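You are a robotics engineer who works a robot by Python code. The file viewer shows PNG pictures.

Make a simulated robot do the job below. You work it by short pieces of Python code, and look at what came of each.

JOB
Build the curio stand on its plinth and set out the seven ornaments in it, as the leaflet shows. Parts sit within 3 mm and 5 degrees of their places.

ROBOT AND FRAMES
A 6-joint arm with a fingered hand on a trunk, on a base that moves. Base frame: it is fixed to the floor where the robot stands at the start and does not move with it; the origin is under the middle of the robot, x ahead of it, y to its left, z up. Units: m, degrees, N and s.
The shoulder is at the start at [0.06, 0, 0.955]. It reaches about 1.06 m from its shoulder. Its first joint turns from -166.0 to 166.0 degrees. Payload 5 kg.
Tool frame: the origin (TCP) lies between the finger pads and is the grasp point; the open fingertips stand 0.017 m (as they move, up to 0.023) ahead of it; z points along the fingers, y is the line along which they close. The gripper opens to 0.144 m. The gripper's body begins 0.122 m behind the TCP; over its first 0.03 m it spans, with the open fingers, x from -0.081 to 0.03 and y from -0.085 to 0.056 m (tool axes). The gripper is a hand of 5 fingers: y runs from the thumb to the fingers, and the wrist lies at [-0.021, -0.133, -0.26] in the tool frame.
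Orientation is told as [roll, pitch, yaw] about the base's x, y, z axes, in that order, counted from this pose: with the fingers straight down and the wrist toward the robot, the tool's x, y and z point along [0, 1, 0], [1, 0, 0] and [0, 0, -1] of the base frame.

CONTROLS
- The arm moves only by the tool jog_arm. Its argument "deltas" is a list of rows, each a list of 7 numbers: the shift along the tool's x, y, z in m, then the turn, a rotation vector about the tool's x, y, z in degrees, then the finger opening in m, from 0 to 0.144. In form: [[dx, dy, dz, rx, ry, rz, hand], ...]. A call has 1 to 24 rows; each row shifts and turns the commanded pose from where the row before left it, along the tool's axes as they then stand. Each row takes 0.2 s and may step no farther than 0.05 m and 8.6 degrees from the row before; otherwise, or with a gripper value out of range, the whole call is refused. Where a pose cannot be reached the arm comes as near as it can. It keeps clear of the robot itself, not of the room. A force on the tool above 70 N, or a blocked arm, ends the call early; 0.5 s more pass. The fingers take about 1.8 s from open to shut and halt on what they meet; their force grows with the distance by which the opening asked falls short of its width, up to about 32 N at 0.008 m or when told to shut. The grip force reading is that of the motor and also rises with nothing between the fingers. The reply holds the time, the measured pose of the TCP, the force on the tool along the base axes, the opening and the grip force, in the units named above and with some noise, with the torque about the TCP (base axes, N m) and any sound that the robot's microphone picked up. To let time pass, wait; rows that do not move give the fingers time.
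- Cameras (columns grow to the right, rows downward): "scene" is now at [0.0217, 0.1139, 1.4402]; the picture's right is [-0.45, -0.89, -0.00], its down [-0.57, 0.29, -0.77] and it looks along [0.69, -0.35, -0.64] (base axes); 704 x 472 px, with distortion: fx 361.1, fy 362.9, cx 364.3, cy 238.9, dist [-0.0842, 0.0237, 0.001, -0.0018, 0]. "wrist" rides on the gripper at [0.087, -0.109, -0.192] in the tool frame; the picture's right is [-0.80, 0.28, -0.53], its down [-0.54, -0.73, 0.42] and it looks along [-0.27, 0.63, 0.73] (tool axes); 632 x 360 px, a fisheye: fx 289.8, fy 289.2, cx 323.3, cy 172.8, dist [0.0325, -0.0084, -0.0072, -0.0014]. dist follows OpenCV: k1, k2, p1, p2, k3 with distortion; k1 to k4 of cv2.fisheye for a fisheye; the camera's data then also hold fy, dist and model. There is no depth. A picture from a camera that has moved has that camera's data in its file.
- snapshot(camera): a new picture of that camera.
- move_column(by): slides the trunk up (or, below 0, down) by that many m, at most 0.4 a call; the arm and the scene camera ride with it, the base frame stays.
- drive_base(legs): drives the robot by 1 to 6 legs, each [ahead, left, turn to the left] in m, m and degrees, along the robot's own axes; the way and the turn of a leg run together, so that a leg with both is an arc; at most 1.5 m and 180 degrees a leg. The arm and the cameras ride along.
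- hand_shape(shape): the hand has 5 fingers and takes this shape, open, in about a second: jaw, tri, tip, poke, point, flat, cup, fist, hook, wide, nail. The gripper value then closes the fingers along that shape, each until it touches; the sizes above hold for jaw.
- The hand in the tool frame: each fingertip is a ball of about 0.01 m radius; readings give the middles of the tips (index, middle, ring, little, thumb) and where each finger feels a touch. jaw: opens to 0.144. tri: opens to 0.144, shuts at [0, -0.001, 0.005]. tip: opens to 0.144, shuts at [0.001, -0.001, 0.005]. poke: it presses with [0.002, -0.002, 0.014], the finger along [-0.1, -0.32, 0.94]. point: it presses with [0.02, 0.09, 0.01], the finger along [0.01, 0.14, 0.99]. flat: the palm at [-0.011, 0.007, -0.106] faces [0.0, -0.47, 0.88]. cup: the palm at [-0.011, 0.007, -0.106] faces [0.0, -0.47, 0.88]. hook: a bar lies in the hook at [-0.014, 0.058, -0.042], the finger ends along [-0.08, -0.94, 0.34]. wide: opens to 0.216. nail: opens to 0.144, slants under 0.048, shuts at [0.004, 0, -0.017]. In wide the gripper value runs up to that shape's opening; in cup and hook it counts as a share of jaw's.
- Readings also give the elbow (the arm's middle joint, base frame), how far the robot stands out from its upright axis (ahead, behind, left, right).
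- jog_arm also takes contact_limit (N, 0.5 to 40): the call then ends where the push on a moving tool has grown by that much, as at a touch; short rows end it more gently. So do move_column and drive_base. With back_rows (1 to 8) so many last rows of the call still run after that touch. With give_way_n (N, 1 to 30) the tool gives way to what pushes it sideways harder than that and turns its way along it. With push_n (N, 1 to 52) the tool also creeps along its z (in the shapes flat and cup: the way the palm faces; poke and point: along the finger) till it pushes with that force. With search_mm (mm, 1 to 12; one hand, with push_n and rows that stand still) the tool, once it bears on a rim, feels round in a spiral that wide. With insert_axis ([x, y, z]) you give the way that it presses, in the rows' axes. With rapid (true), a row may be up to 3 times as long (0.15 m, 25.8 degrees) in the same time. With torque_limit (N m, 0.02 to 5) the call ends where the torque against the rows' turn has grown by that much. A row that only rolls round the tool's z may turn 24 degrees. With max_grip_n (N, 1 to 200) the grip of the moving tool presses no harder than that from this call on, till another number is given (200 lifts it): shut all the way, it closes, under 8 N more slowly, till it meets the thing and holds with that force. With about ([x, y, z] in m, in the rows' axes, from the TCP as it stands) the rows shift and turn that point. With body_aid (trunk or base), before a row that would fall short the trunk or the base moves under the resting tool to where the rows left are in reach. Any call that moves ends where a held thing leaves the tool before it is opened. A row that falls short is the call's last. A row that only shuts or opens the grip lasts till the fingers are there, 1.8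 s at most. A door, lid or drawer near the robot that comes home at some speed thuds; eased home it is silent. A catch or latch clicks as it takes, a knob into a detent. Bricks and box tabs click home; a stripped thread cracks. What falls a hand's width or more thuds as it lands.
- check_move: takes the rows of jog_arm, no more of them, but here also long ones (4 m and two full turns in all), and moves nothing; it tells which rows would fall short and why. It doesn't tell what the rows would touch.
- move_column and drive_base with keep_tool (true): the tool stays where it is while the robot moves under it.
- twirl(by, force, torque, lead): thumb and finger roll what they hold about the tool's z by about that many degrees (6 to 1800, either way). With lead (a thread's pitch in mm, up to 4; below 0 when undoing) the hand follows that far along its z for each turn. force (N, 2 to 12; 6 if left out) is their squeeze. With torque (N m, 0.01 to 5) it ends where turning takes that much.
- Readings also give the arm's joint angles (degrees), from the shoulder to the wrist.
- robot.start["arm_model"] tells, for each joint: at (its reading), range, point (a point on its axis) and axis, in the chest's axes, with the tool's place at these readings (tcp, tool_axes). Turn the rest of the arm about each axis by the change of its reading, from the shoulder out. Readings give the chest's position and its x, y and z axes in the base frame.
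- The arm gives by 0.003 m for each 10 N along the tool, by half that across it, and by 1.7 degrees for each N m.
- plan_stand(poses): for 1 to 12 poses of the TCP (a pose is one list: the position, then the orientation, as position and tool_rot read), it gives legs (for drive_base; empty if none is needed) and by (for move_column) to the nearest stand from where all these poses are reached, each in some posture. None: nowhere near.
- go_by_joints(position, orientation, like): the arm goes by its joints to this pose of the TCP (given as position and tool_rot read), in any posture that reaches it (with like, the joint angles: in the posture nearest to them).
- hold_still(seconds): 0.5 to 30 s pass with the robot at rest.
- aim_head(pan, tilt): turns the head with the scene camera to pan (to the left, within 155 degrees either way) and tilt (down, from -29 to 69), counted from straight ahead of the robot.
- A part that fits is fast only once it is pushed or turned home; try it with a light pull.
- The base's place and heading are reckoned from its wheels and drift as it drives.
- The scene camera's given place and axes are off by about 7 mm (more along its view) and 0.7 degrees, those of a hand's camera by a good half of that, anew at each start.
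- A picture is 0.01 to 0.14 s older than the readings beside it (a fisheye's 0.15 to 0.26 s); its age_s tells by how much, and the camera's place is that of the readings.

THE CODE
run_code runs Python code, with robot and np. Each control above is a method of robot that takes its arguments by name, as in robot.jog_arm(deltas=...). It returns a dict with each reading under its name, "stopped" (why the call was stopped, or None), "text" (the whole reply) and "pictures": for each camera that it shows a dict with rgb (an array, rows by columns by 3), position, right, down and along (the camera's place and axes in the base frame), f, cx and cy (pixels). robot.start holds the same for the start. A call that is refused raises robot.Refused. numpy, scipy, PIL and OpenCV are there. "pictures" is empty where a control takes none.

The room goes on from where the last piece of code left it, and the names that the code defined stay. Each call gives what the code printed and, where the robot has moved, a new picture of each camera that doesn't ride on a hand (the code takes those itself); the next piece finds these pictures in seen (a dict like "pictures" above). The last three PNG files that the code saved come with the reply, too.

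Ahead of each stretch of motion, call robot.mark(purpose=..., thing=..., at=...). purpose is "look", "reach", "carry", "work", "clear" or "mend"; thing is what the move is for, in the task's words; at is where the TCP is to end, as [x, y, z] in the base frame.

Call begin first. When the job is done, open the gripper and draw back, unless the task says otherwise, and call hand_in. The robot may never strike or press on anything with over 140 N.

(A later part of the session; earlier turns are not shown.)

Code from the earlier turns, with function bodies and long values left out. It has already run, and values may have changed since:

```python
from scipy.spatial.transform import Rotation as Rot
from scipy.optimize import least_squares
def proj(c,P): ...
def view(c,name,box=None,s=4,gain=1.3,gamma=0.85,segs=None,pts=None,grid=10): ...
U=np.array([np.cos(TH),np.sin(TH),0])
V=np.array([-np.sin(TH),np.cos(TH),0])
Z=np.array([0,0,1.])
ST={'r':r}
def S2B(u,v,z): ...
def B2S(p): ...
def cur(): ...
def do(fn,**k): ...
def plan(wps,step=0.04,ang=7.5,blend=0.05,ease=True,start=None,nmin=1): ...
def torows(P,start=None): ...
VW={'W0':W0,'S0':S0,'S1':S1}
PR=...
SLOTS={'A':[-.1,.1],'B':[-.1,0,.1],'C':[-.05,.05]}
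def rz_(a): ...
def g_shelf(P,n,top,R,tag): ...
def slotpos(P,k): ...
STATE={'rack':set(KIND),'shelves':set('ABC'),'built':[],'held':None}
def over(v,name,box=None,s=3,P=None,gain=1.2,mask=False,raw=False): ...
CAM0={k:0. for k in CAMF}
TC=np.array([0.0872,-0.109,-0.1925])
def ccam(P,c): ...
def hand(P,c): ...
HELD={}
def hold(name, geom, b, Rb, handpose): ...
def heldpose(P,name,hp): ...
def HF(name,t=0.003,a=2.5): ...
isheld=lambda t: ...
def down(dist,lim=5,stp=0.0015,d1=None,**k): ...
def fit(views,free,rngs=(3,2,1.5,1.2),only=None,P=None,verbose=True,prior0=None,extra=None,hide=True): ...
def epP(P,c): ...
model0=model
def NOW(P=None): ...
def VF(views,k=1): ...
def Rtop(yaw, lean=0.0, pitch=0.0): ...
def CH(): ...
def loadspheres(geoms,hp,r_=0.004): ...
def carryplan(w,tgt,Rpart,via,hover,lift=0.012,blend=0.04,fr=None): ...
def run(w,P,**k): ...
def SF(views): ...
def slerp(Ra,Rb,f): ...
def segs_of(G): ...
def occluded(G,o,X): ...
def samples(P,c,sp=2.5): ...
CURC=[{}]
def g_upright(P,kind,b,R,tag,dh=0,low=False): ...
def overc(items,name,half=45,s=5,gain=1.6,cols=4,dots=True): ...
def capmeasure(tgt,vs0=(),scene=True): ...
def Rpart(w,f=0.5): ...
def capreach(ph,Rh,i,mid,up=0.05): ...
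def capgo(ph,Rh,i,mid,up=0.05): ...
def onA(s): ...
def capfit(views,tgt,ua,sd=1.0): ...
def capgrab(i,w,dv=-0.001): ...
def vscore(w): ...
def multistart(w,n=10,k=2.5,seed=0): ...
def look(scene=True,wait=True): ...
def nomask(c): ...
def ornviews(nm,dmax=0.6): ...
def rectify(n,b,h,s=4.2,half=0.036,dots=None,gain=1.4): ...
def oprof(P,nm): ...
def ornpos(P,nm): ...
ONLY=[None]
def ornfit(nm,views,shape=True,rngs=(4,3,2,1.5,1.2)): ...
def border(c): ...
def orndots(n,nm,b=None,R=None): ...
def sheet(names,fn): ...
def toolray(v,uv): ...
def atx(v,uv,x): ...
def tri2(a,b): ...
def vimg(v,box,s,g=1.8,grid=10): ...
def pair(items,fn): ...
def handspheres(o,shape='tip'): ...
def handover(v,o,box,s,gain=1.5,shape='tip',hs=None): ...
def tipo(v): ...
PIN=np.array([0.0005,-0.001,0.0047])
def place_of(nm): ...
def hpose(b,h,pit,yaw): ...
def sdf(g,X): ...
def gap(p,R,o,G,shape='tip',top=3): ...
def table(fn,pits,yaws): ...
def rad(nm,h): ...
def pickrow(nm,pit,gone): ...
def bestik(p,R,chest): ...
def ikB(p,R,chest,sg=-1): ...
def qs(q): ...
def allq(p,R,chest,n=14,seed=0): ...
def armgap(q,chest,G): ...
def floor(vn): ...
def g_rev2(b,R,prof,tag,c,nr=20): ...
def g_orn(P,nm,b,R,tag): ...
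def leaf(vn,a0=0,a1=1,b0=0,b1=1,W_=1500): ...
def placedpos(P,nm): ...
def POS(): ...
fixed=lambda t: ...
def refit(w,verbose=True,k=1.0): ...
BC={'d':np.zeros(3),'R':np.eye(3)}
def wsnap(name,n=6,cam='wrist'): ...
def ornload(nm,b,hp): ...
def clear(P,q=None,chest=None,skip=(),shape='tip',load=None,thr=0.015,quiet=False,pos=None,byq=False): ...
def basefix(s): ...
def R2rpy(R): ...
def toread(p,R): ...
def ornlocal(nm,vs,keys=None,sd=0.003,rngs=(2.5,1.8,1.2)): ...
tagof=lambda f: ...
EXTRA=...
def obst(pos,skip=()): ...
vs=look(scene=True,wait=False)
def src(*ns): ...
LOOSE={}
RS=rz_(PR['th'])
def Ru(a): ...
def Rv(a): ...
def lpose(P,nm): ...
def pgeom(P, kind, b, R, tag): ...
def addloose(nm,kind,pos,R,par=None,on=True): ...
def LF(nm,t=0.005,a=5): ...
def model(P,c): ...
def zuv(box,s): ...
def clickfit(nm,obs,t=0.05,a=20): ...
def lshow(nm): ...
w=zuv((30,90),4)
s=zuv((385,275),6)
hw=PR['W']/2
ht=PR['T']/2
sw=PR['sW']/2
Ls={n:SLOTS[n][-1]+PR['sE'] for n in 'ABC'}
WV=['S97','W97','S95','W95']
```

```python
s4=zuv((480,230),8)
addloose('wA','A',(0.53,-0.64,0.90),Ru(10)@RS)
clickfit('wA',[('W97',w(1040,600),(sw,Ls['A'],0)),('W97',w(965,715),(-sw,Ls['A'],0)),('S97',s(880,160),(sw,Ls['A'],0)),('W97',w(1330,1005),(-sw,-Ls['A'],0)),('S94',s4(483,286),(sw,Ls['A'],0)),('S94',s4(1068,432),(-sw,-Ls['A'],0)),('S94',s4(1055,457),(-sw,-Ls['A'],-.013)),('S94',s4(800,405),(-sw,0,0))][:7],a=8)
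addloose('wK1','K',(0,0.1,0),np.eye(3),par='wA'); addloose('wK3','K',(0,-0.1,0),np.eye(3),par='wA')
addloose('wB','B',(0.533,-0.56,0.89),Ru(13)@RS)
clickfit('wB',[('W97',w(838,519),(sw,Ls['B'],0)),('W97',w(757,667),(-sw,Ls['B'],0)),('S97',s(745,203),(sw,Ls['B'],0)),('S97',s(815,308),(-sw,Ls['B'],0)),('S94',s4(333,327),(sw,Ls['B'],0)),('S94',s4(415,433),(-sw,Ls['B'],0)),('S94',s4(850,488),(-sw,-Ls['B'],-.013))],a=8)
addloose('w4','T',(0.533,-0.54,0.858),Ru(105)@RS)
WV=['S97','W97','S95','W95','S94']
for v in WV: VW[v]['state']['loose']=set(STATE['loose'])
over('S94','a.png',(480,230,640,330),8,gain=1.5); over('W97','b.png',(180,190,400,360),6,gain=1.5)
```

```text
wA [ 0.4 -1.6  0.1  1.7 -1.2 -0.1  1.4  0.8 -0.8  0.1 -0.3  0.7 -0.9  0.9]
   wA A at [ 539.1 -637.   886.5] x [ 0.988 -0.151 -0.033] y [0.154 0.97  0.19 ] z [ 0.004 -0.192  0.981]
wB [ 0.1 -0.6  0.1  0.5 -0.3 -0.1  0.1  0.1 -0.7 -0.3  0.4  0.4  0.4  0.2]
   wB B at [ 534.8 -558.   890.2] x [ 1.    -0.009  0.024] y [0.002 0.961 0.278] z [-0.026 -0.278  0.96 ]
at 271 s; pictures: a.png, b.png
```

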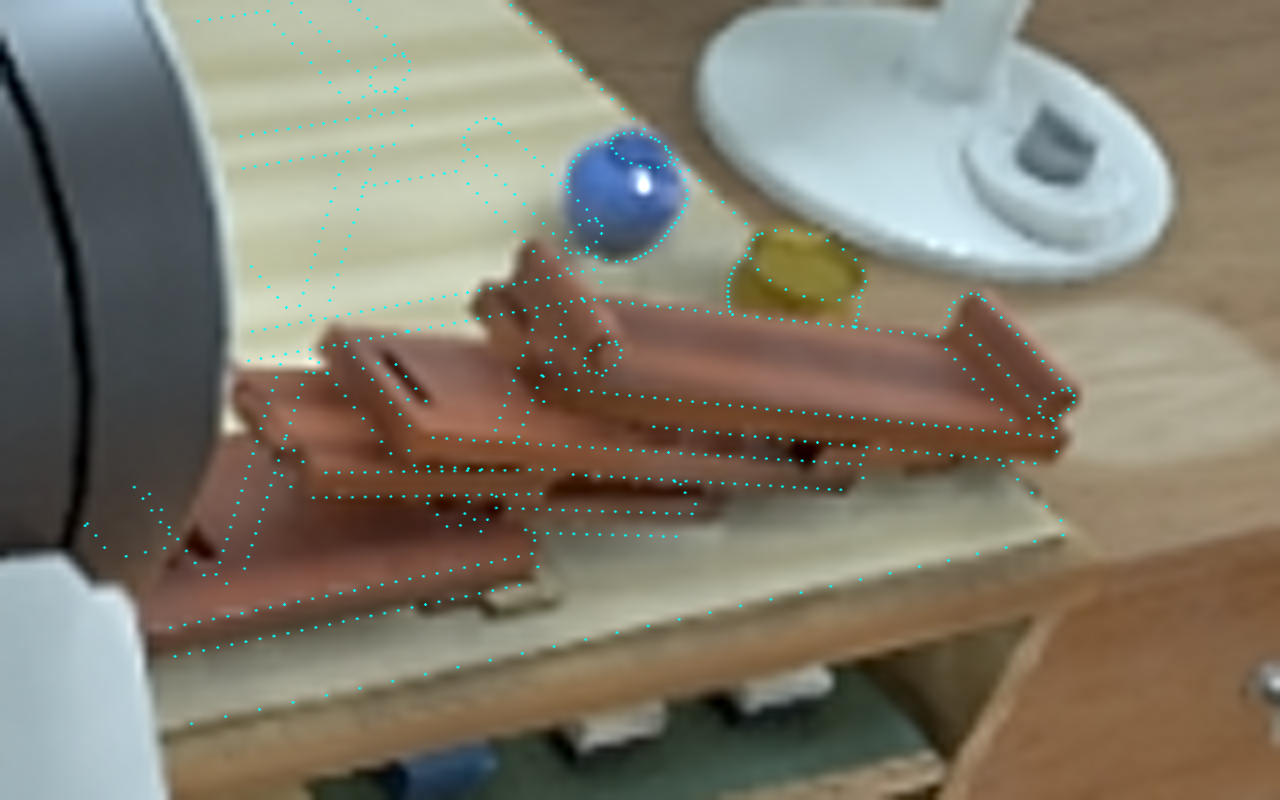

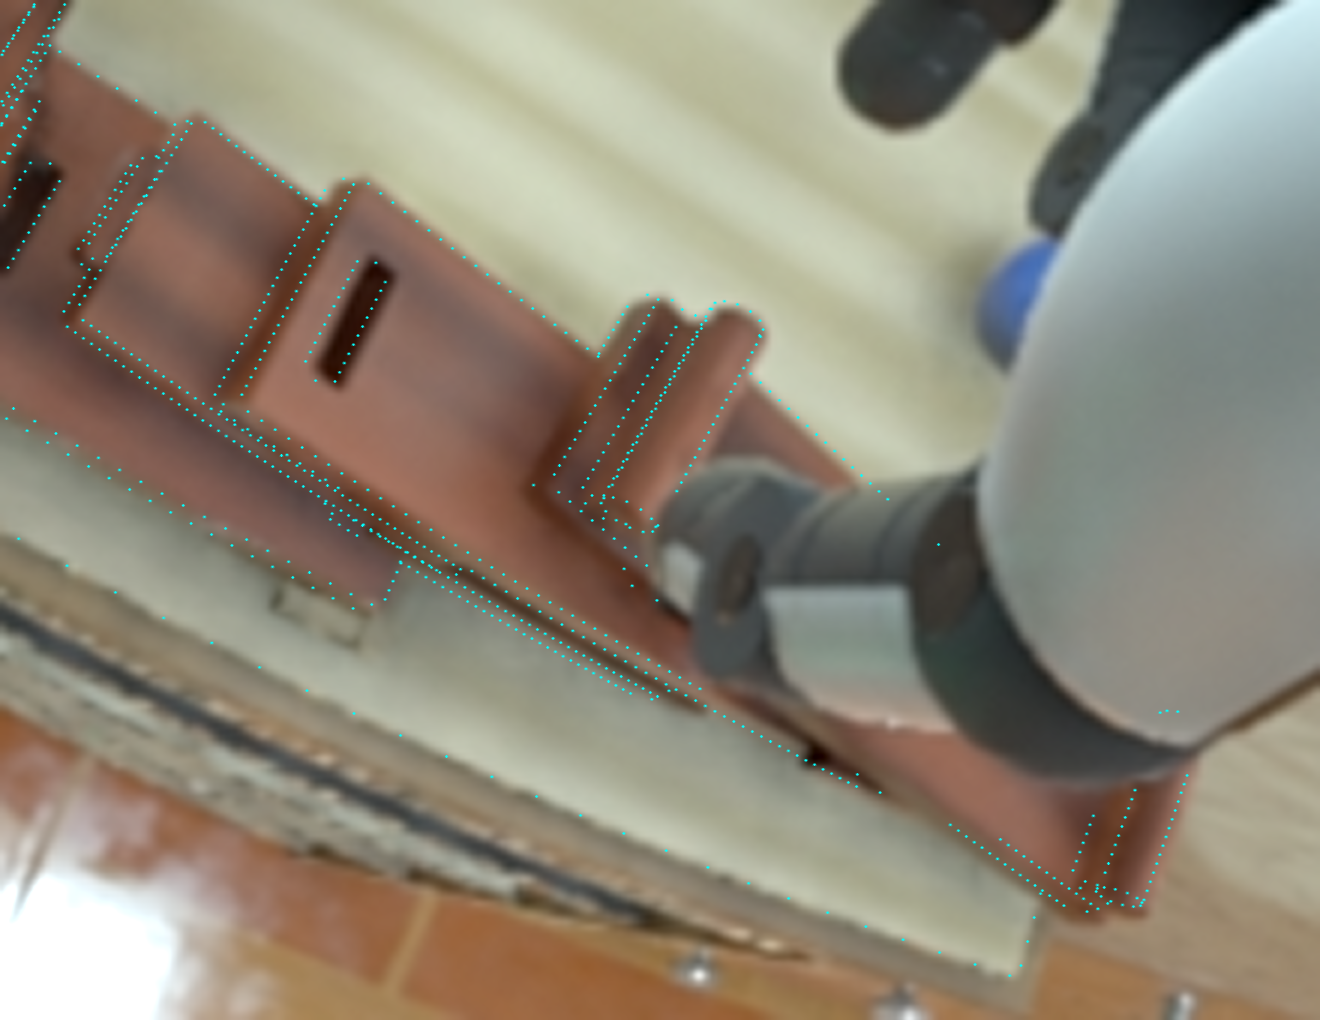

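```python
for v in ('S94','S95','W95'): VW[v]['state']['built']=list(STATE['built'])
F={**SF(['S94','S95','S97']),**VF(['W97','W95'])}
for nm in ('wC','wT','wS','w3','wB','wA','w1','w2','w4'): F.update(LF(nm,0.003,2.5))
F.update({'wK1ru_a':5,'wK1lz':0.001,'wK3ru_a':5,'wK3lz':0.001})
fit(WV,F,rngs=(2.5,2,1.5,1.2),prior0=CAM0,only=fixed,verbose=False)
for nm in sorted(STATE['loose']): lshow(nm)
print([round(PR[k],4) for k in ('wK1ru_a','wK1lz','wK3ru_a','wK3lz')])
over('S94','a.png',(480,230,640,330),8,gain=1.5); over('W97','b.png',(180,190,400,360),6,gain=1.5)
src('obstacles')
```

```text
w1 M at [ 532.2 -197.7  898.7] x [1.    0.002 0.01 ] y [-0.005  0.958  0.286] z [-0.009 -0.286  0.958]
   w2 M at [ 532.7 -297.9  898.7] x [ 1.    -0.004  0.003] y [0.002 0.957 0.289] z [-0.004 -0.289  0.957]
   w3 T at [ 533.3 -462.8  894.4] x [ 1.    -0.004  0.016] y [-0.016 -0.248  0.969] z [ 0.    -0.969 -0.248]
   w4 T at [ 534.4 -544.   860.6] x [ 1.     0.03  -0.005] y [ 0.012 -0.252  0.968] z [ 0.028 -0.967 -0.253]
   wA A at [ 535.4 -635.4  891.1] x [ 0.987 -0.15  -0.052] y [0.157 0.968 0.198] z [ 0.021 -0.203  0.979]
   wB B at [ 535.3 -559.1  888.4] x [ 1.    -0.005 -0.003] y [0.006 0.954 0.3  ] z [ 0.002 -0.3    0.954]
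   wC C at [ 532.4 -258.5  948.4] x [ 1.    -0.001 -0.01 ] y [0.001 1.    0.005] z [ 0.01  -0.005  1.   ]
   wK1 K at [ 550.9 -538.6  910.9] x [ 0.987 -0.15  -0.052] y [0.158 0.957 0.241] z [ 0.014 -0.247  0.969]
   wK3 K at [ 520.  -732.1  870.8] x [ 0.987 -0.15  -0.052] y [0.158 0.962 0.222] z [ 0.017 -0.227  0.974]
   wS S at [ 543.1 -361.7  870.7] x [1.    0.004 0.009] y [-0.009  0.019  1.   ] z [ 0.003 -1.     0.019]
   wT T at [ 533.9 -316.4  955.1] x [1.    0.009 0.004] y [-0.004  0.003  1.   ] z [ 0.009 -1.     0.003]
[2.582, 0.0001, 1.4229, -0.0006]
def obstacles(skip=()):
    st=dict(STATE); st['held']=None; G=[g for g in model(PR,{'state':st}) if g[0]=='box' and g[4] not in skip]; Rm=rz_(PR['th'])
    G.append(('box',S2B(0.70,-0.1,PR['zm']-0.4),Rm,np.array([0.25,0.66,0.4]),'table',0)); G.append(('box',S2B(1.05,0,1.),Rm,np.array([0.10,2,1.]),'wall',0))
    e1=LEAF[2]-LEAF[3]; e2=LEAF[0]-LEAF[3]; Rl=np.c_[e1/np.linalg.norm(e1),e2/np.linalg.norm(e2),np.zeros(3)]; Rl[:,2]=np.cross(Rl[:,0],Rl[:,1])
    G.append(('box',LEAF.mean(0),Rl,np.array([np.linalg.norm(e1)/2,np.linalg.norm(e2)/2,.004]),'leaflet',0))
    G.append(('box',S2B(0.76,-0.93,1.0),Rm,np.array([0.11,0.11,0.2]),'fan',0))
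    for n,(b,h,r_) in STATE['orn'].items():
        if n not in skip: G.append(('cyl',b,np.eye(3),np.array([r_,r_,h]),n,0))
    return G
at 271 s; pictures: a.png, b.png
```

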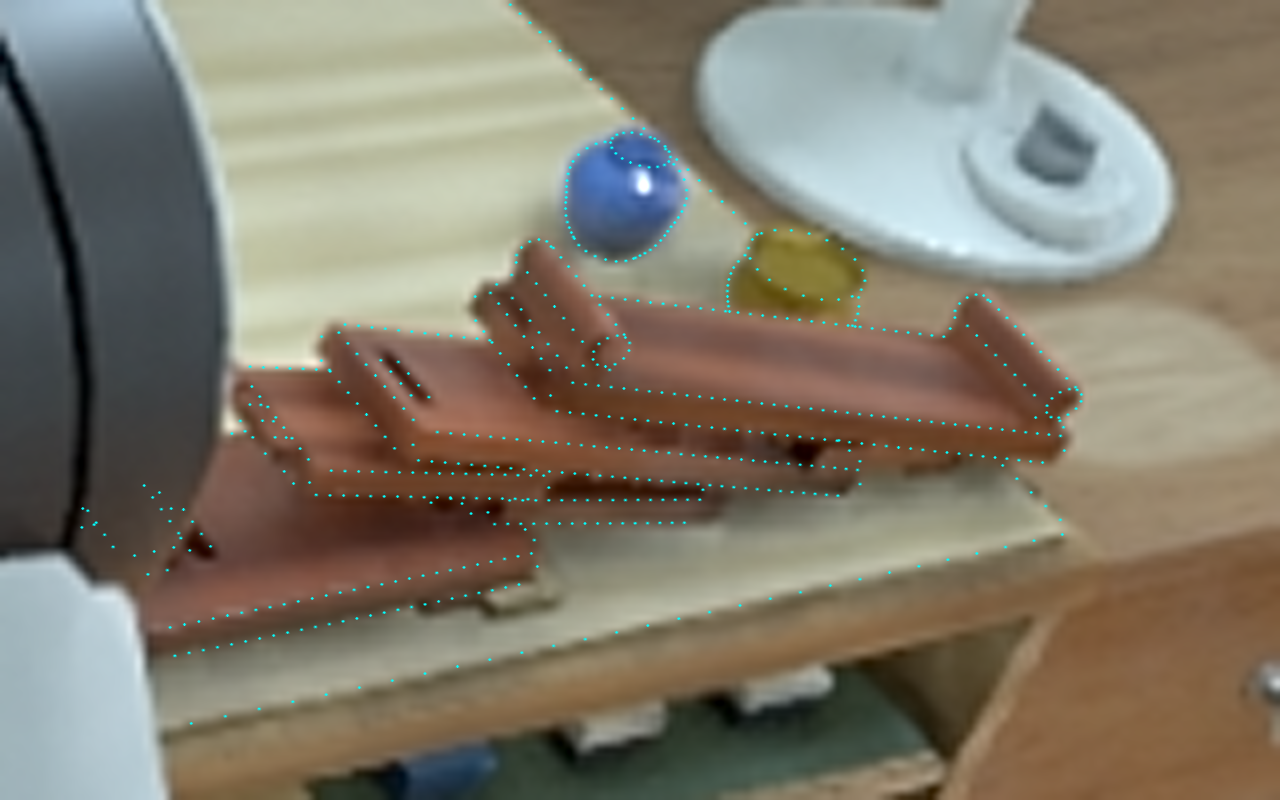

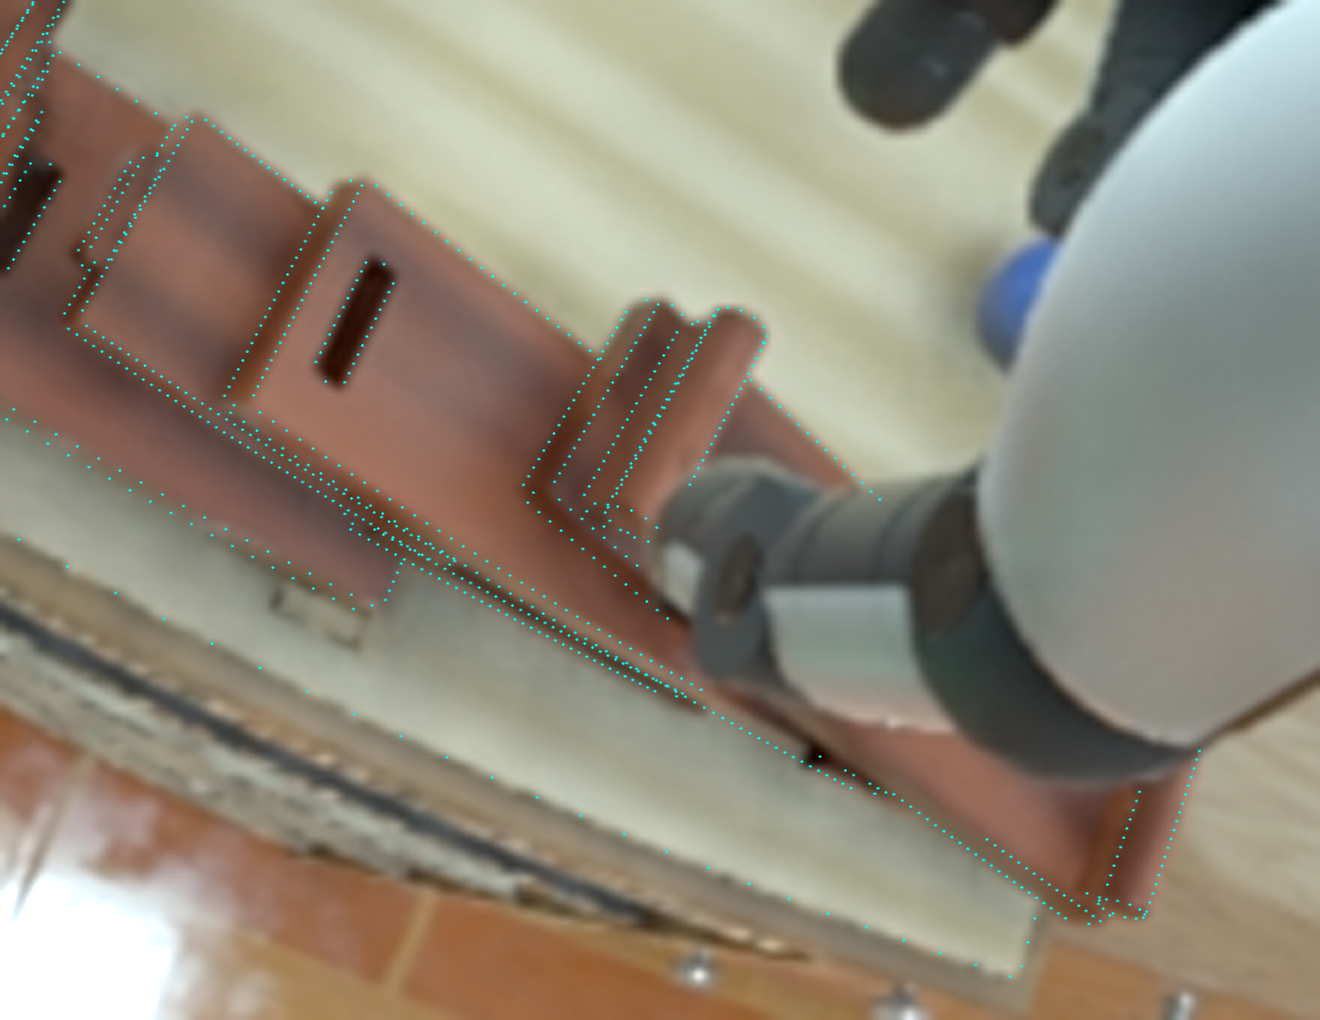

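```python
EXTRA.clear()
RH0=RS.T@Rtop(PR['th'],-0.5)
def flatgrip(b,R,up=0.002,along=0.0):
    return b+R@np.array([0.0008,along,up]),R@RH0
bA,RA=lpose(PR,'wA'); g,Rg=flatgrip(bA,RA)
w=vs[0]; ph,Rh=hand(PR,VW[w]); print(B2S(ph),B2S(g))
ST['o']=0.144
P1=plan([(g+RA[:,2]*0.11,Rg,0.09),(g+RA[:,2]*0.05,Rg,0.08)],start=(ph,Rh))
q,_,_=clear(P1,shape='tri',thr=0.03)
q,_,_=clear([(g,Rg,0.074)],q=q,shape='tri',thr=0.02)
gp,Rp=flatgrip(S2B(0.79,-0.50,0.8537),RS)
ST['o']=0.06
P2=plan([(g+Z*0.09,Rg,None),(gp+Z*0.10,Rp,None),(gp,Rp,None)],start=(g,Rg))
q,_,_=clear(P2,q=q,shape='tri',thr=0.03,skip=('wA','wK1','wK3'))
ST['o']=0.056
print(BC, CH())
```

```text
[ 0.5157 -0.4923  1.0912] [ 0.5363 -0.6359  0.893 ]
n 8 ik err 0.0000 q end [ 53  53   0  57  17  71 -81] q4 51..89 q5 13..19 q6 61..77 q7 -83..-79 max step 9 | 
n 1 ik err 0.0000 q end [ 52  54   0  62  22  65 -83] q4 61..61 q5 21..21 q6 64..64 q7 -83..-83 max step 0 | thumb/wA 8@0, middle/wA 8@0, index/wA 8@0, middle/wB 18@0, thumb/wB 18@0, index/wB 18@0
n 13 ik err 0.0000 q end [ 29  71   0  36  14  53 -63] q4 34..61 q5 8..20 q6 53..71 q7 -82..-61 max step 6 | thumb/table -1@12, index/table -0@12, middle/table -0@12, index/wB 30@0, thumb/wB 30@0
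{'d': array([ 0.0001, -0.0019,  0.    ]), 'R': array([[ 1.    ,  0.0005,  0.    ],
       [-0.0005,  1.    ,  0.    ],
       [ 0.    ,  0.    ,  1.    ]])} [-0.0157 -0.1007  1.1143]
at 271 s; pictures: none, as the robot has not moved
```

```python
robot.mark(purpose='mend',thing='fallen top shelf',at=[float(x) for x in g])
do(robot.hand_shape,shape='tri'); ST['o']=0.144
run(w,P1)
vs=look(); w=vs[0]
over(w,'a.png',None,2,gain=1.5); view(VW[w],'b.png',(150,100,450,360),4,1.6,0.7)
```

```text
t 272.4 stop None S [ 0.5144 -0.4896  1.09  ] rot [0.1, 0.5, 5.0] F [-0.1, -0.8, -0.4] T [-0.02, 0.01, -0.02] open 0.1343 grip 0.0 q [44.8, 15.7, 0.0, 92.7, 19.2, 60.4, -83.4]
t 274.7 stop None S [ 0.5368 -0.6437  0.9385] rot [11.5, 3.4, -3.1] F [0.0, -0.8, 0.3] T [0.0, 0.0, 0.01] open 0.0782 grip 0.1 q [53.1, 51.9, 0.0, 58.0, 18.1, 70.3, -81.5]
    {"joints allow a turn about the tool's z of": [120.0, -20.0]}
W98:828/0.40 extra  
   scores [472, 472] corr [-2.2  1.2 -0.2  0.3 -0.4  0.5]
at 275 s; pictures: scene, a.png, b.png
```

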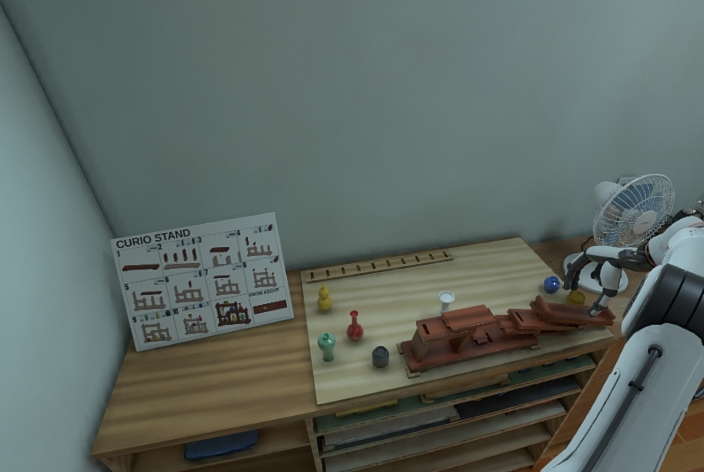

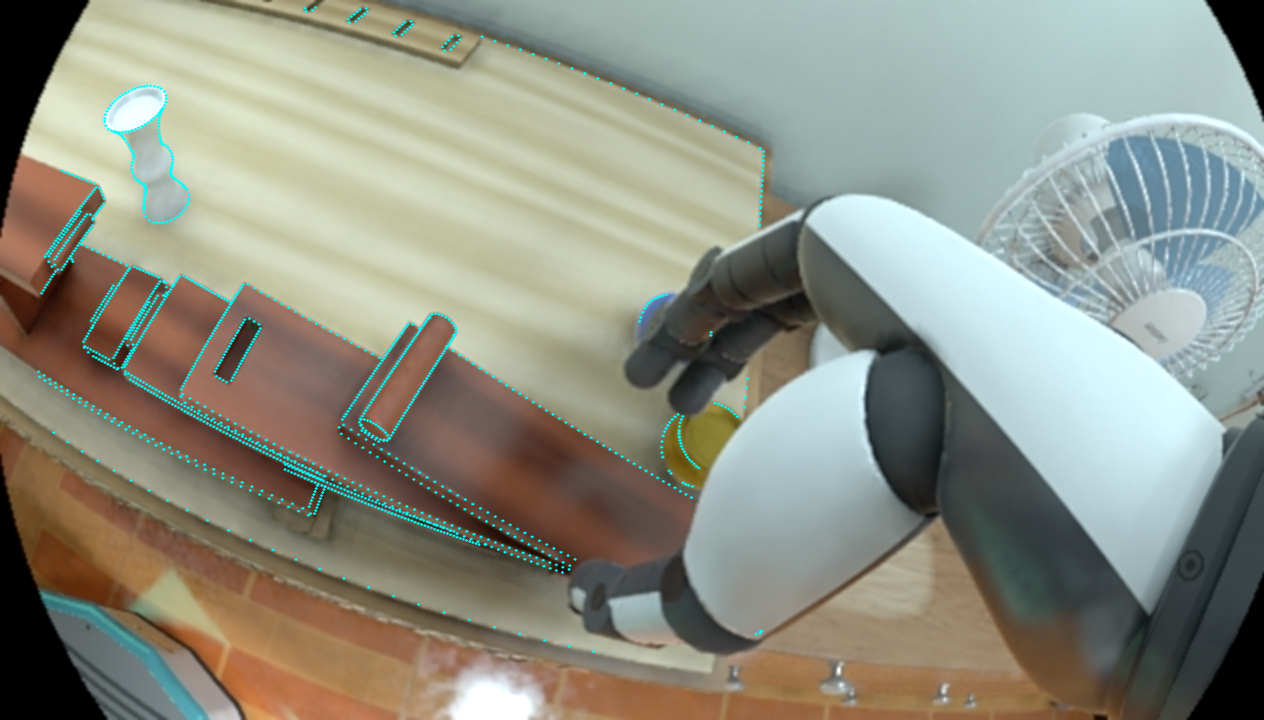

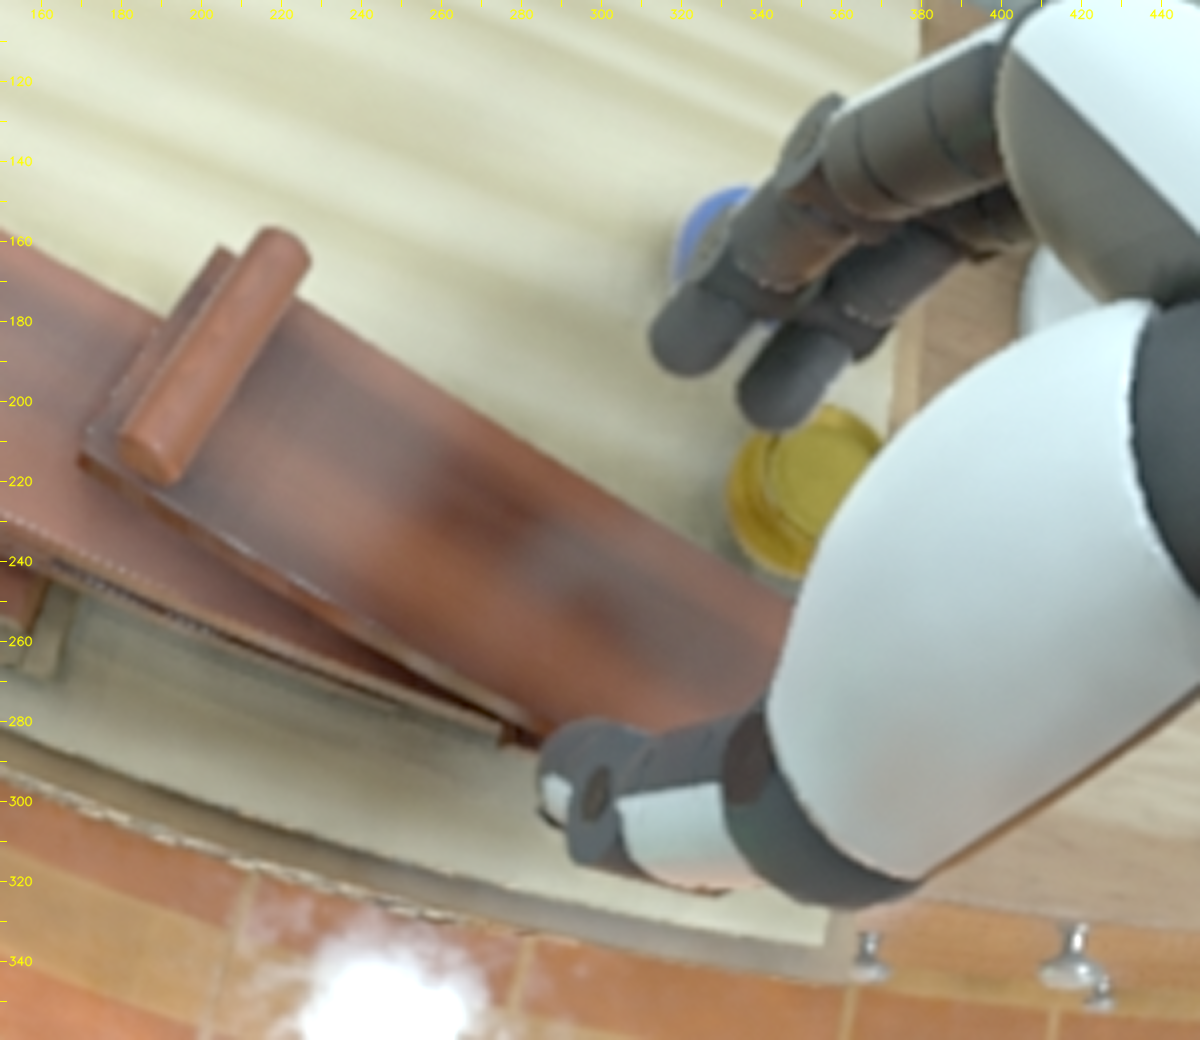

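```python
WV+=vs
def wreckfit(views,names,t=0.003,a=2.5,rngs=(2,1.5,1.2),ex={}):
    F={**SF([v for v in views if v[0]=='S']),**VF([v for v in views if v[0]=='W']),**ex}
    for nm in names: F.update(LF(nm,t,a))
    fit(views,F,rngs=rngs,prior0=CAM0,only=fixed,verbose=False)
    for nm in names: lshow(nm)
wreckfit(WV,['wC','wT','wS','w3','wB','wA','w1','w2','w4'],ex={'wK1ru_a':5,'wK3ru_a':5})
bA,RA=lpose(PR,'wA'); g,Rg=flatgrip(bA,RA); ph,Rh=hand(PR,VW[w])
print(np.round(RA.T@(ph-g)*1e3,1),np.round(np.degrees(Rot.from_matrix(Rg.T@Rh).as_rotvec()),2),ST['r']['fingertips'])
print(np.round(HELD['hA'][0]*1e3,1),np.round(HELD['hB'][0]*1e3,1),np.round(HELD['hC'][0]*1e3,1))
over(vs[1],'a.png',(490,240,630,345),8,gain=1.5,raw=False)
```

```text
wC C at [ 532.3 -258.6  948.5] x [ 1.    -0.001 -0.008] y [0.001 1.    0.004] z [ 0.008 -0.004  1.   ]
   wT T at [ 534.  -316.4  954.9] x [1.    0.014 0.007] y [-0.007 -0.003  1.   ] z [ 0.014 -1.    -0.002]
   wS S at [ 543.4 -361.9  870.8] x [ 1.    -0.002  0.027] y [-0.027  0.028  0.999] z [-0.003 -1.     0.028]
   w3 T at [ 533.1 -462.7  894.6] x [ 1.    -0.006  0.014] y [-0.015 -0.254  0.967] z [-0.002 -0.967 -0.254]
   wB B at [ 535.6 -559.   888.4] x [ 1.    -0.001 -0.003] y [0.002 0.953 0.303] z [ 0.002 -0.303  0.953]
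   wA A at [ 535.1 -635.1  891.8] x [ 0.988 -0.148 -0.052] y [0.155 0.968 0.199] z [ 0.021 -0.204  0.979]
   w1 M at [ 532.2 -197.8  898.8] x [1.    0.002 0.012] y [-0.005  0.958  0.287] z [-0.011 -0.287  0.958]
   w2 M at [ 532.8 -298.   898.6] x [ 1.    -0.006  0.009] y [0.003 0.957 0.291] z [-0.01  -0.291  0.957]
   w4 T at [ 534.6 -549.3  859. ] x [ 0.999  0.043 -0.009] y [ 0.02  -0.268  0.963] z [ 0.039 -0.963 -0.268]
[ 0.7 -0.2 47.2] [-0.16 -0.21 -0.04] [[0.0127, 0.05, 0.006], [-0.014, 0.0497, 0.0066], [-0.0342, -0.0099, -0.0773], [-0.0507, -0.0111, -0.088], [0.0003, -0.0515, 0.0038]]
[5.  1.3 4.3] [12. -1.  4.] [-1.  -0.4  2.6]
at 275 s; pictures: a.png
```

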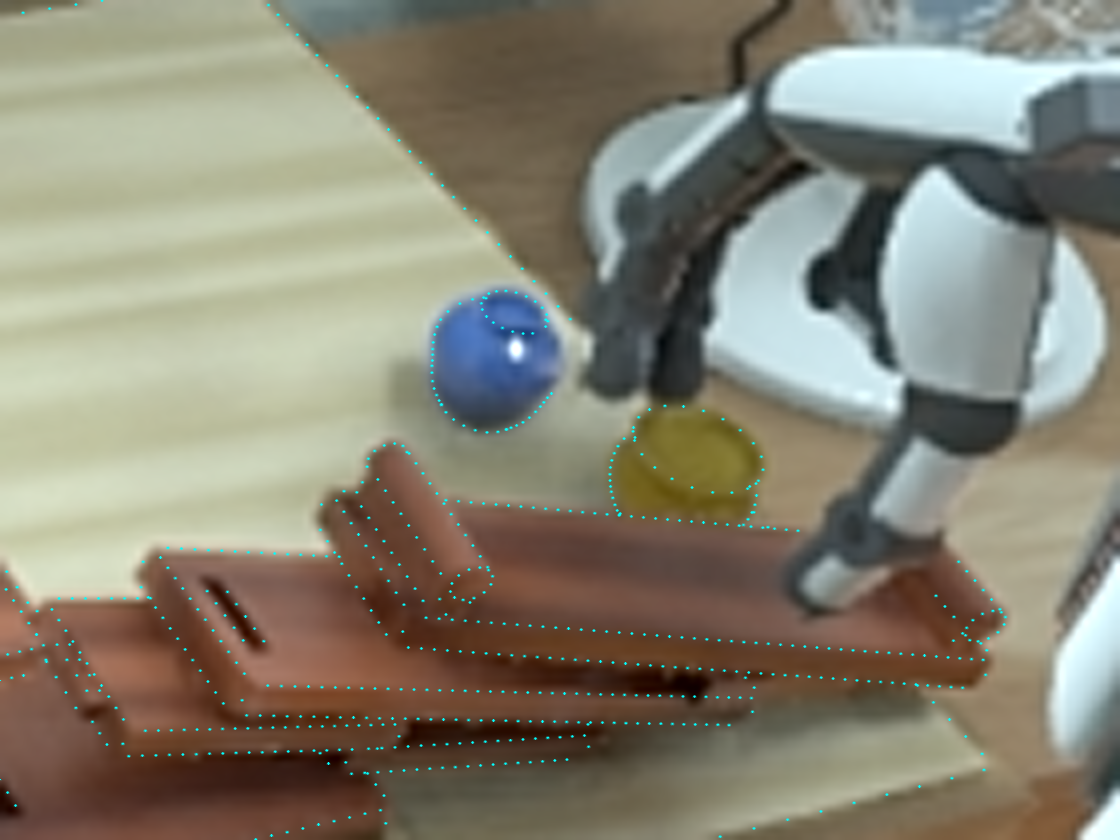

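```python
def approach(w,g,R,o,lim=2.5,stp=0.005):
    ph,Rh=hand(PR,VW[w]); n=max(2,int(np.ceil(np.linalg.norm(g-ph)/stp)))
    P=[(ph+(g-ph)*i/n,slerp(Rh,R,min(1,3*i/n)),o) for i in range(1,n+1)]; ST['o']=o
    return do(robot.jog_arm,deltas=torows(P,start=(ph,Rh)),contact_limit=lim)
def shut(f):
    ST['o']=0.0; r=do(robot.jog_arm,deltas=[[0]*6+[0.0]]*2,max_grip_n=f); print('   tips',r['fingertips'],[ (k,r[k]) for k in r if 'touch' in k]); return r
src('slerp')
g,Rg=flatgrip(bA,RA,up=0.002)
r=approach(w,g,Rg,0.074)
vs=look(); w=vs[0]; ph,Rh=hand(PR,VW[w]); print(np.round(RA.T@(ph-g)*1e3,1),np.round(np.degrees(Rot.from_matrix(Rg.T@Rh).as_rotvec()),2))
pair([(w,(230,130,430,330),4),(vs[1],(540,260,620,340),8)],'a.png')
```

```text
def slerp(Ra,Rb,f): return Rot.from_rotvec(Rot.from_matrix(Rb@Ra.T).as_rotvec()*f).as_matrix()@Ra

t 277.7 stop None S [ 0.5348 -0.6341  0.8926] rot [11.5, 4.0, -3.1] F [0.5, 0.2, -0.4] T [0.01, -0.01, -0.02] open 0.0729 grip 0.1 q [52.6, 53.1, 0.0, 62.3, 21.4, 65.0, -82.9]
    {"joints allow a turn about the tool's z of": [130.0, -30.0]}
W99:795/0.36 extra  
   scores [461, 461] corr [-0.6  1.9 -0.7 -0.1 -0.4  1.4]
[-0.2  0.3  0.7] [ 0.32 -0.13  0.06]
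at 278 s; pictures: scene, a.png
```

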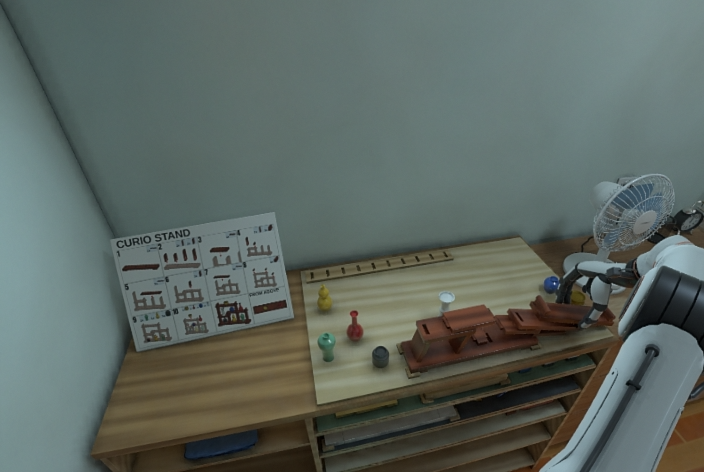

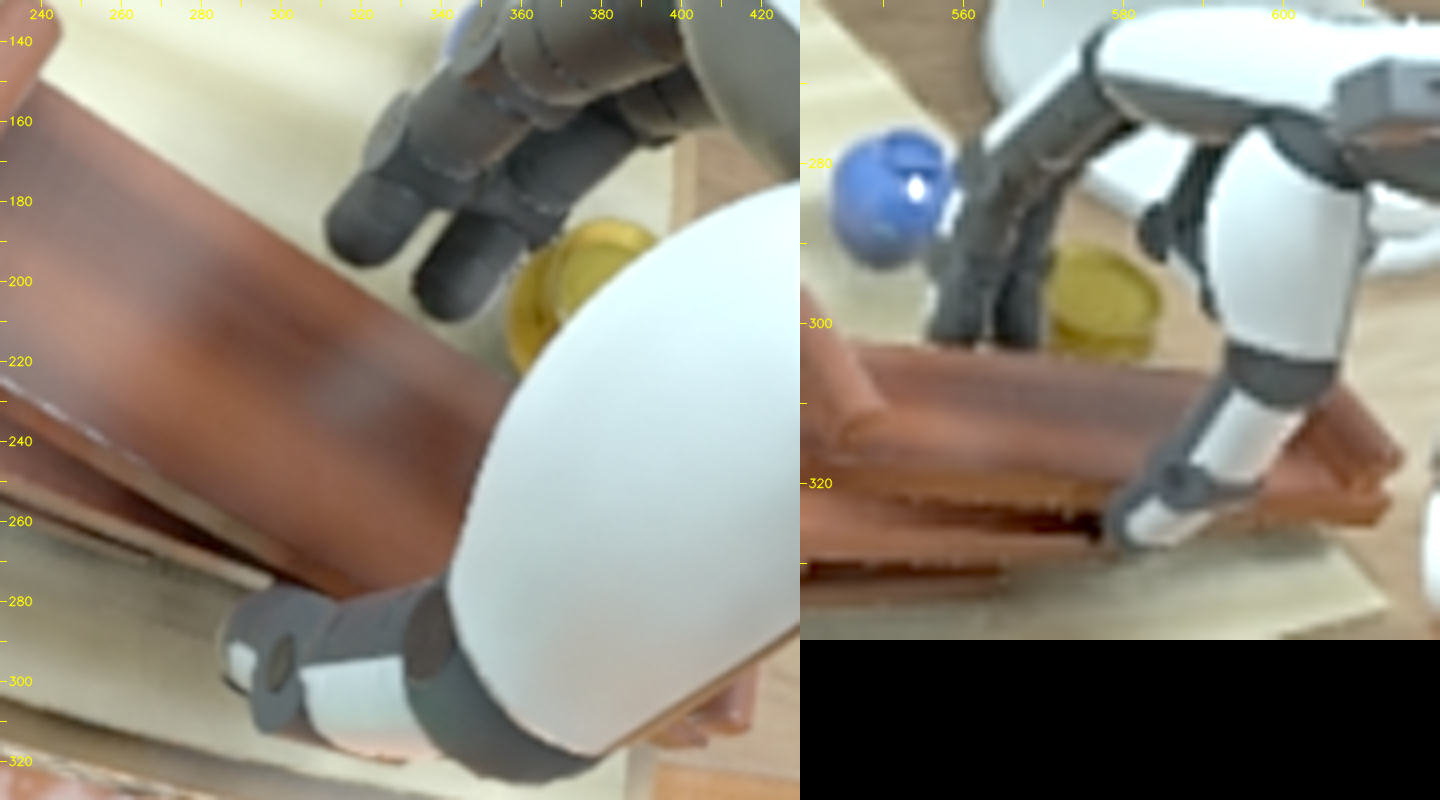

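```python
NH=[0]
def holdloose(nm,w,kids=()):
    b,R=lpose(PR,nm); kind=LOOSE[nm]['kind']; NH[0]+=1; hn='g%d'%NH[0]
    KK=[]
    for k in kids: bk,Rk=lpose(PR,k); KK.append((LOOSE[k]['kind'],R.T@(bk-b),R.T@Rk))
    if kind in 'TMS':
        b=b-R[:,2]*PR['h'+kind]/2; geom=lambda P,b,R:g_upright(P,kind,b,R,'held',low=True)
    else:
        geom=lambda P,b,R:pgeom(P,kind,b,R,'held')+[x for kd,t,Rk in KK for x in pgeom(P,kd,b+R@t,R@Rk,'heldk')]
    hold(hn,geom,b,R,hand(PR,VW[w])); STATE['loose']=STATE['loose']-{nm}-set(kids); ST['geom']=geom; return hn
r=shut(20)
holdloose('wA',w,('wK1','wK3'))
p,R=cur(); n=RA[:,2]
r=do(robot.jog_arm,deltas=torows([(p+n*d,R,0.) for d in (0.002,0.005,0.010,0.016,0.024,0.034)]))
vs=look(); w=vs[0]; print(ST['r']['text'])
pair([(w,(130,100,450,360),2.5),(vs[1],(510,250,630,345),6)],'a.png')
```

```text
t 279.9 stop None S [ 0.5348 -0.6344  0.8926] rot [11.5, 3.9, -3.1] F [0.4, -0.4, -0.4] T [0.02, -0.01, -0.02] open 0.053 grip 20.5 q [52.6, 53.1, 0.0, 62.4, 21.4, 64.9, -82.9]
    {'mean force': [0.06, -0.21, 0.0], 'touch': [[0.0128, 0.0293, 0.0058], [-0.0117, 0.0293, 0.0066], None, None, [0.0001, -0.0305, 0.0039]], "joints allow a turn about the tool's z of": [130.0, -30.0]}
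   tips [[0.0138, 0.036, 0.006], [-0.0123, 0.0358, 0.0053], [-0.0353, -0.0103, -0.0887], [-0.0509, -0.0101, -0.0958], [-0.0002, -0.039, 0.004]] [('touch', [[0.0128, 0.0293, 0.0058], [-0.0117, 0.0293, 0.0066], None, None, [0.0001, -0.0305, 0.0039]])]
t 281.6 stop None S [ 0.536  -0.6413  0.9276] rot [11.5, 3.9, -3.1] F [-0.3, -0.5, -1.4] T [0.0, 0.0, 0.02] open 0.0524 grip 20.3 q [52.9, 52.3, 0.0, 58.8, 18.2, 69.4, -81.4]
    {'touch': [[0.0115, 0.0292, 0.0056], [-0.0119, 0.0293, 0.0067], None, None, [0.0004, -0.0309, 0.0041]], "joints allow a turn about the tool's z of": [120.0, -20.0]}
W100:545/0.33 extra  
   scores [334, 333] corr [-0.4 -0.3 -0.6  0.2 -1.4  0.1]
clock: 282.1
position: [0.59, -0.592, 0.9277]
tool_rot: [11.5, 3.9, -3.1]
contact_force: [-0.6, -0.7, -2.8]
mean force: [0.15, 0.07, -1.97]
torque: [-0.02, -0.05, 0.0]
opening: 0.0524
gripper_force: 20.1
shape: tri
fingertips: [[0.0127, 0.0361, 0.0059], [-0.0123, 0.0358, 0.0053], [-0.0353, -0.0056, -0.0929], [-0.0526, -0.0083, -0.0993], [-0.0002, -0.039, 0.004]]
touch: [[0.0119, 0.0293, 0.0059], [-0.0117, 0.0287, 0.0055], -, -, [0.0, -0.0313, 0.0034]]
joint angles: [52.9, 52.3, 0.0, 58.7, 18.2, 69.4, -81.4]
elbow: [0.2253, -0.3435, 1.3017]
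trunk travel left (down, up): [-0.523, 0.067]
robot x, y, heading: [-0.0144, -0.0996, 0.1]
stands out: [0.694, 0.319, 0.319, 0.619]
chest position: [-0.0154, -0.1026, 1.1135]
chest axes: [[1.0, 0.0036, -0.0012], [-0.0036, 1.0, 0.0014], [0.0012, -0.0014, 1.0]]
head pan, tilt: [-7.9, 36.0]
at 282 s; pictures: scene, a.png
```

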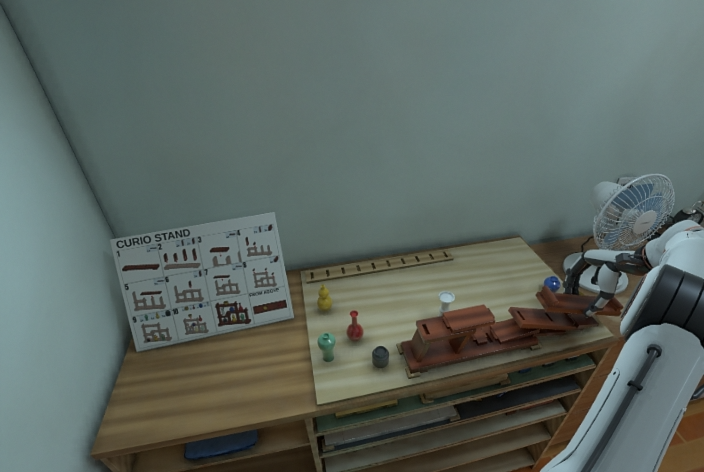

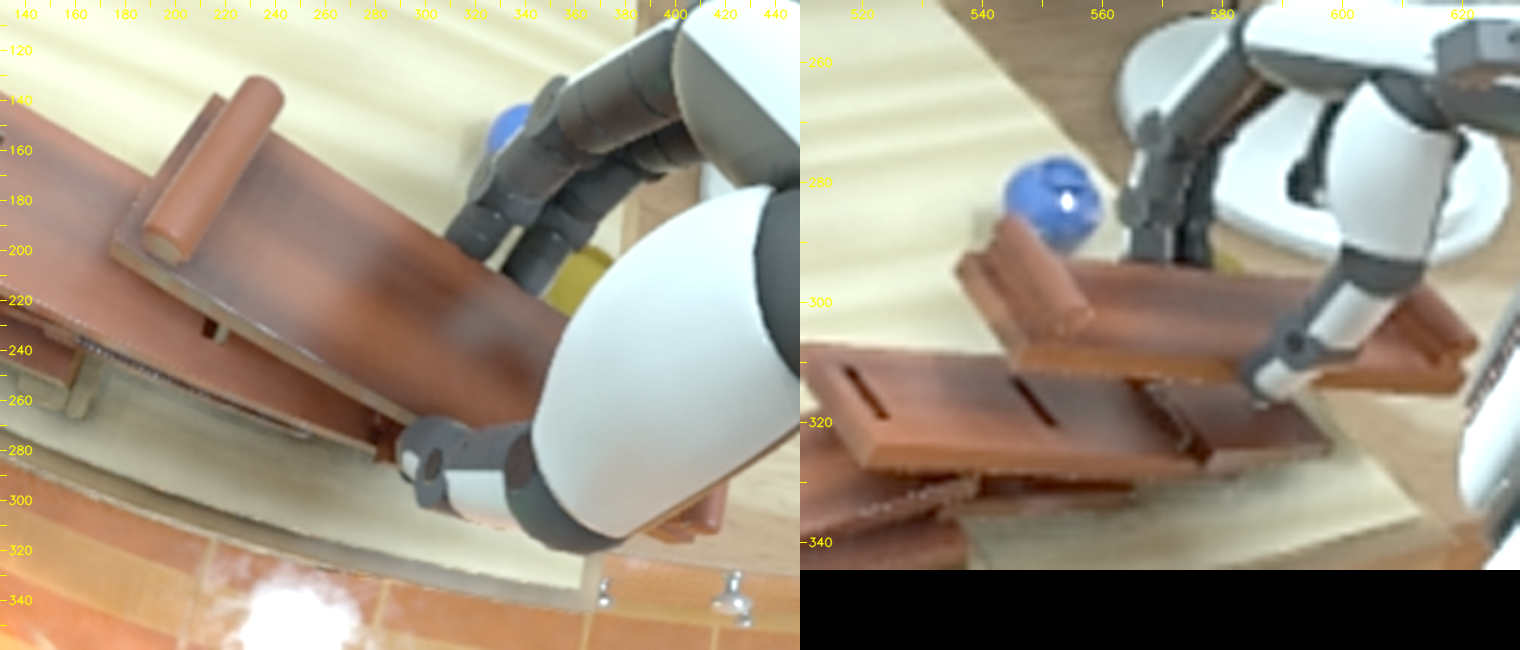

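```python
hn=STATE['hname']
fit([w],HF(hn,0.002,1.5),only=isheld)
ph,Rh=hand(PR,VW[w]); b,Rb=heldpose(PR,hn,(ph,Rh)); print(np.round(Rh.T@(b-ph)*1e3,1))
tA=S2B(0.775,-0.49,0.8537)
P=carryplan(w,tA,RS,[b+Z*0.035,tA+Z*0.075],0.008,lift=0.008)
ld=loadspheres(ST['geom'](PR,b,Rb),(ph,Rh))
clear([(p,R,0.056) for p,R,o in P],shape='tri',load=ld,thr=0.03)
```

```text
W100:210/0.39 extra  g1x -1.8±0.2, g1y -0.4±0.1, g1z 0.7±0.3, g1u_a -0.09±0.21, g1v_a -0.09±0.40, g1z_a 0.79±0.12
[-0.7 -2.4  2. ]
n 13 ik err 0.0000 q end [ 28  64   0  46  16  48 -62] q4 45..58 q5 12..17 q6 48..72 q7 -80..-60 max step 3 | thumb/table 8@12, index/table 8@12, middle/table 8@12, load/table 9@12
at 282 s; pictures: none, as the robot has not moved
```

```python
robot.mark(purpose='mend',thing='top shelf, set aside on the mat',at=[float(x) for x in P[-1][0]-Z*0.008])
run(w,P)
r=down(0.014,lim=3,stp=0.002)
vs=look(); w=vs[0]; ph,Rh=hand(PR,VW[w]); b,Rb=heldpose(PR,hn,(ph,Rh)); print(np.round(B2S(b)*1e3,1),ST['r']['mean force'])
view(VW[w],'a.png',None,2,1.4,grid=20); view(VW[vs[1]],'b.png',(400,220,660,380),5,1.5,0.7)
```

```text
t 285.1 stop None S [ 0.7774 -0.4851  0.8644] rot [0.2, 0.8, 4.2] F [0.0, -0.4, -2.1] T [-0.02, -0.01, 0.03] open 0.0523 grip 19.5 q [28.6, 63.2, 0.0, 47.8, 16.8, 47.8, -62.5]
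    {'touch': [[0.0117, 0.0291, 0.0061], [-0.0134, 0.0293, 0.0054], None, None, [0.0002, -0.0311, 0.0043]], "joints allow a turn about the tool's z of": [20.0, -10.0]}
t 286.8 stop stopped in row 6: the force on the tool changed by as much as was asked; the commanded pose now lies on the row's line, as far along as the tool got S [ 0.7782 -0.4858  0.8577] rot [0.3, 0.6, 4.2] F [-0.2, -0.7, -1.1] T [0.04, -0.02, -0.01] open 0.0524 grip 19.9 q [28.6, 63.9, 0.0, 47.7, 17.3, 47.2, -62.8]
    {'touch': [[0.0126, 0.0289, 0.0073], [-0.0129, 0.0275, 0.005], None, None, [-0.0001, -0.0314, 0.0038]], "joints allow a turn about the tool's z of": [20.0, -10.0], 'stopped in row 6': "the force on the tool changed by as much as was asked; the commanded pose now lies on the row's line, as far along as the tool got"}
    moved [ 0.8 -0.7 -6.7]
W101:93/0.27 extra  
   scores [83, 83] corr [-0.5  1.9 -0.7  0.1  0.1  0.3]
[ 776.1 -488.2  855.3] [0.09, -0.12, -1.32]
at 287 s; pictures: scene, a.png, b.png
```

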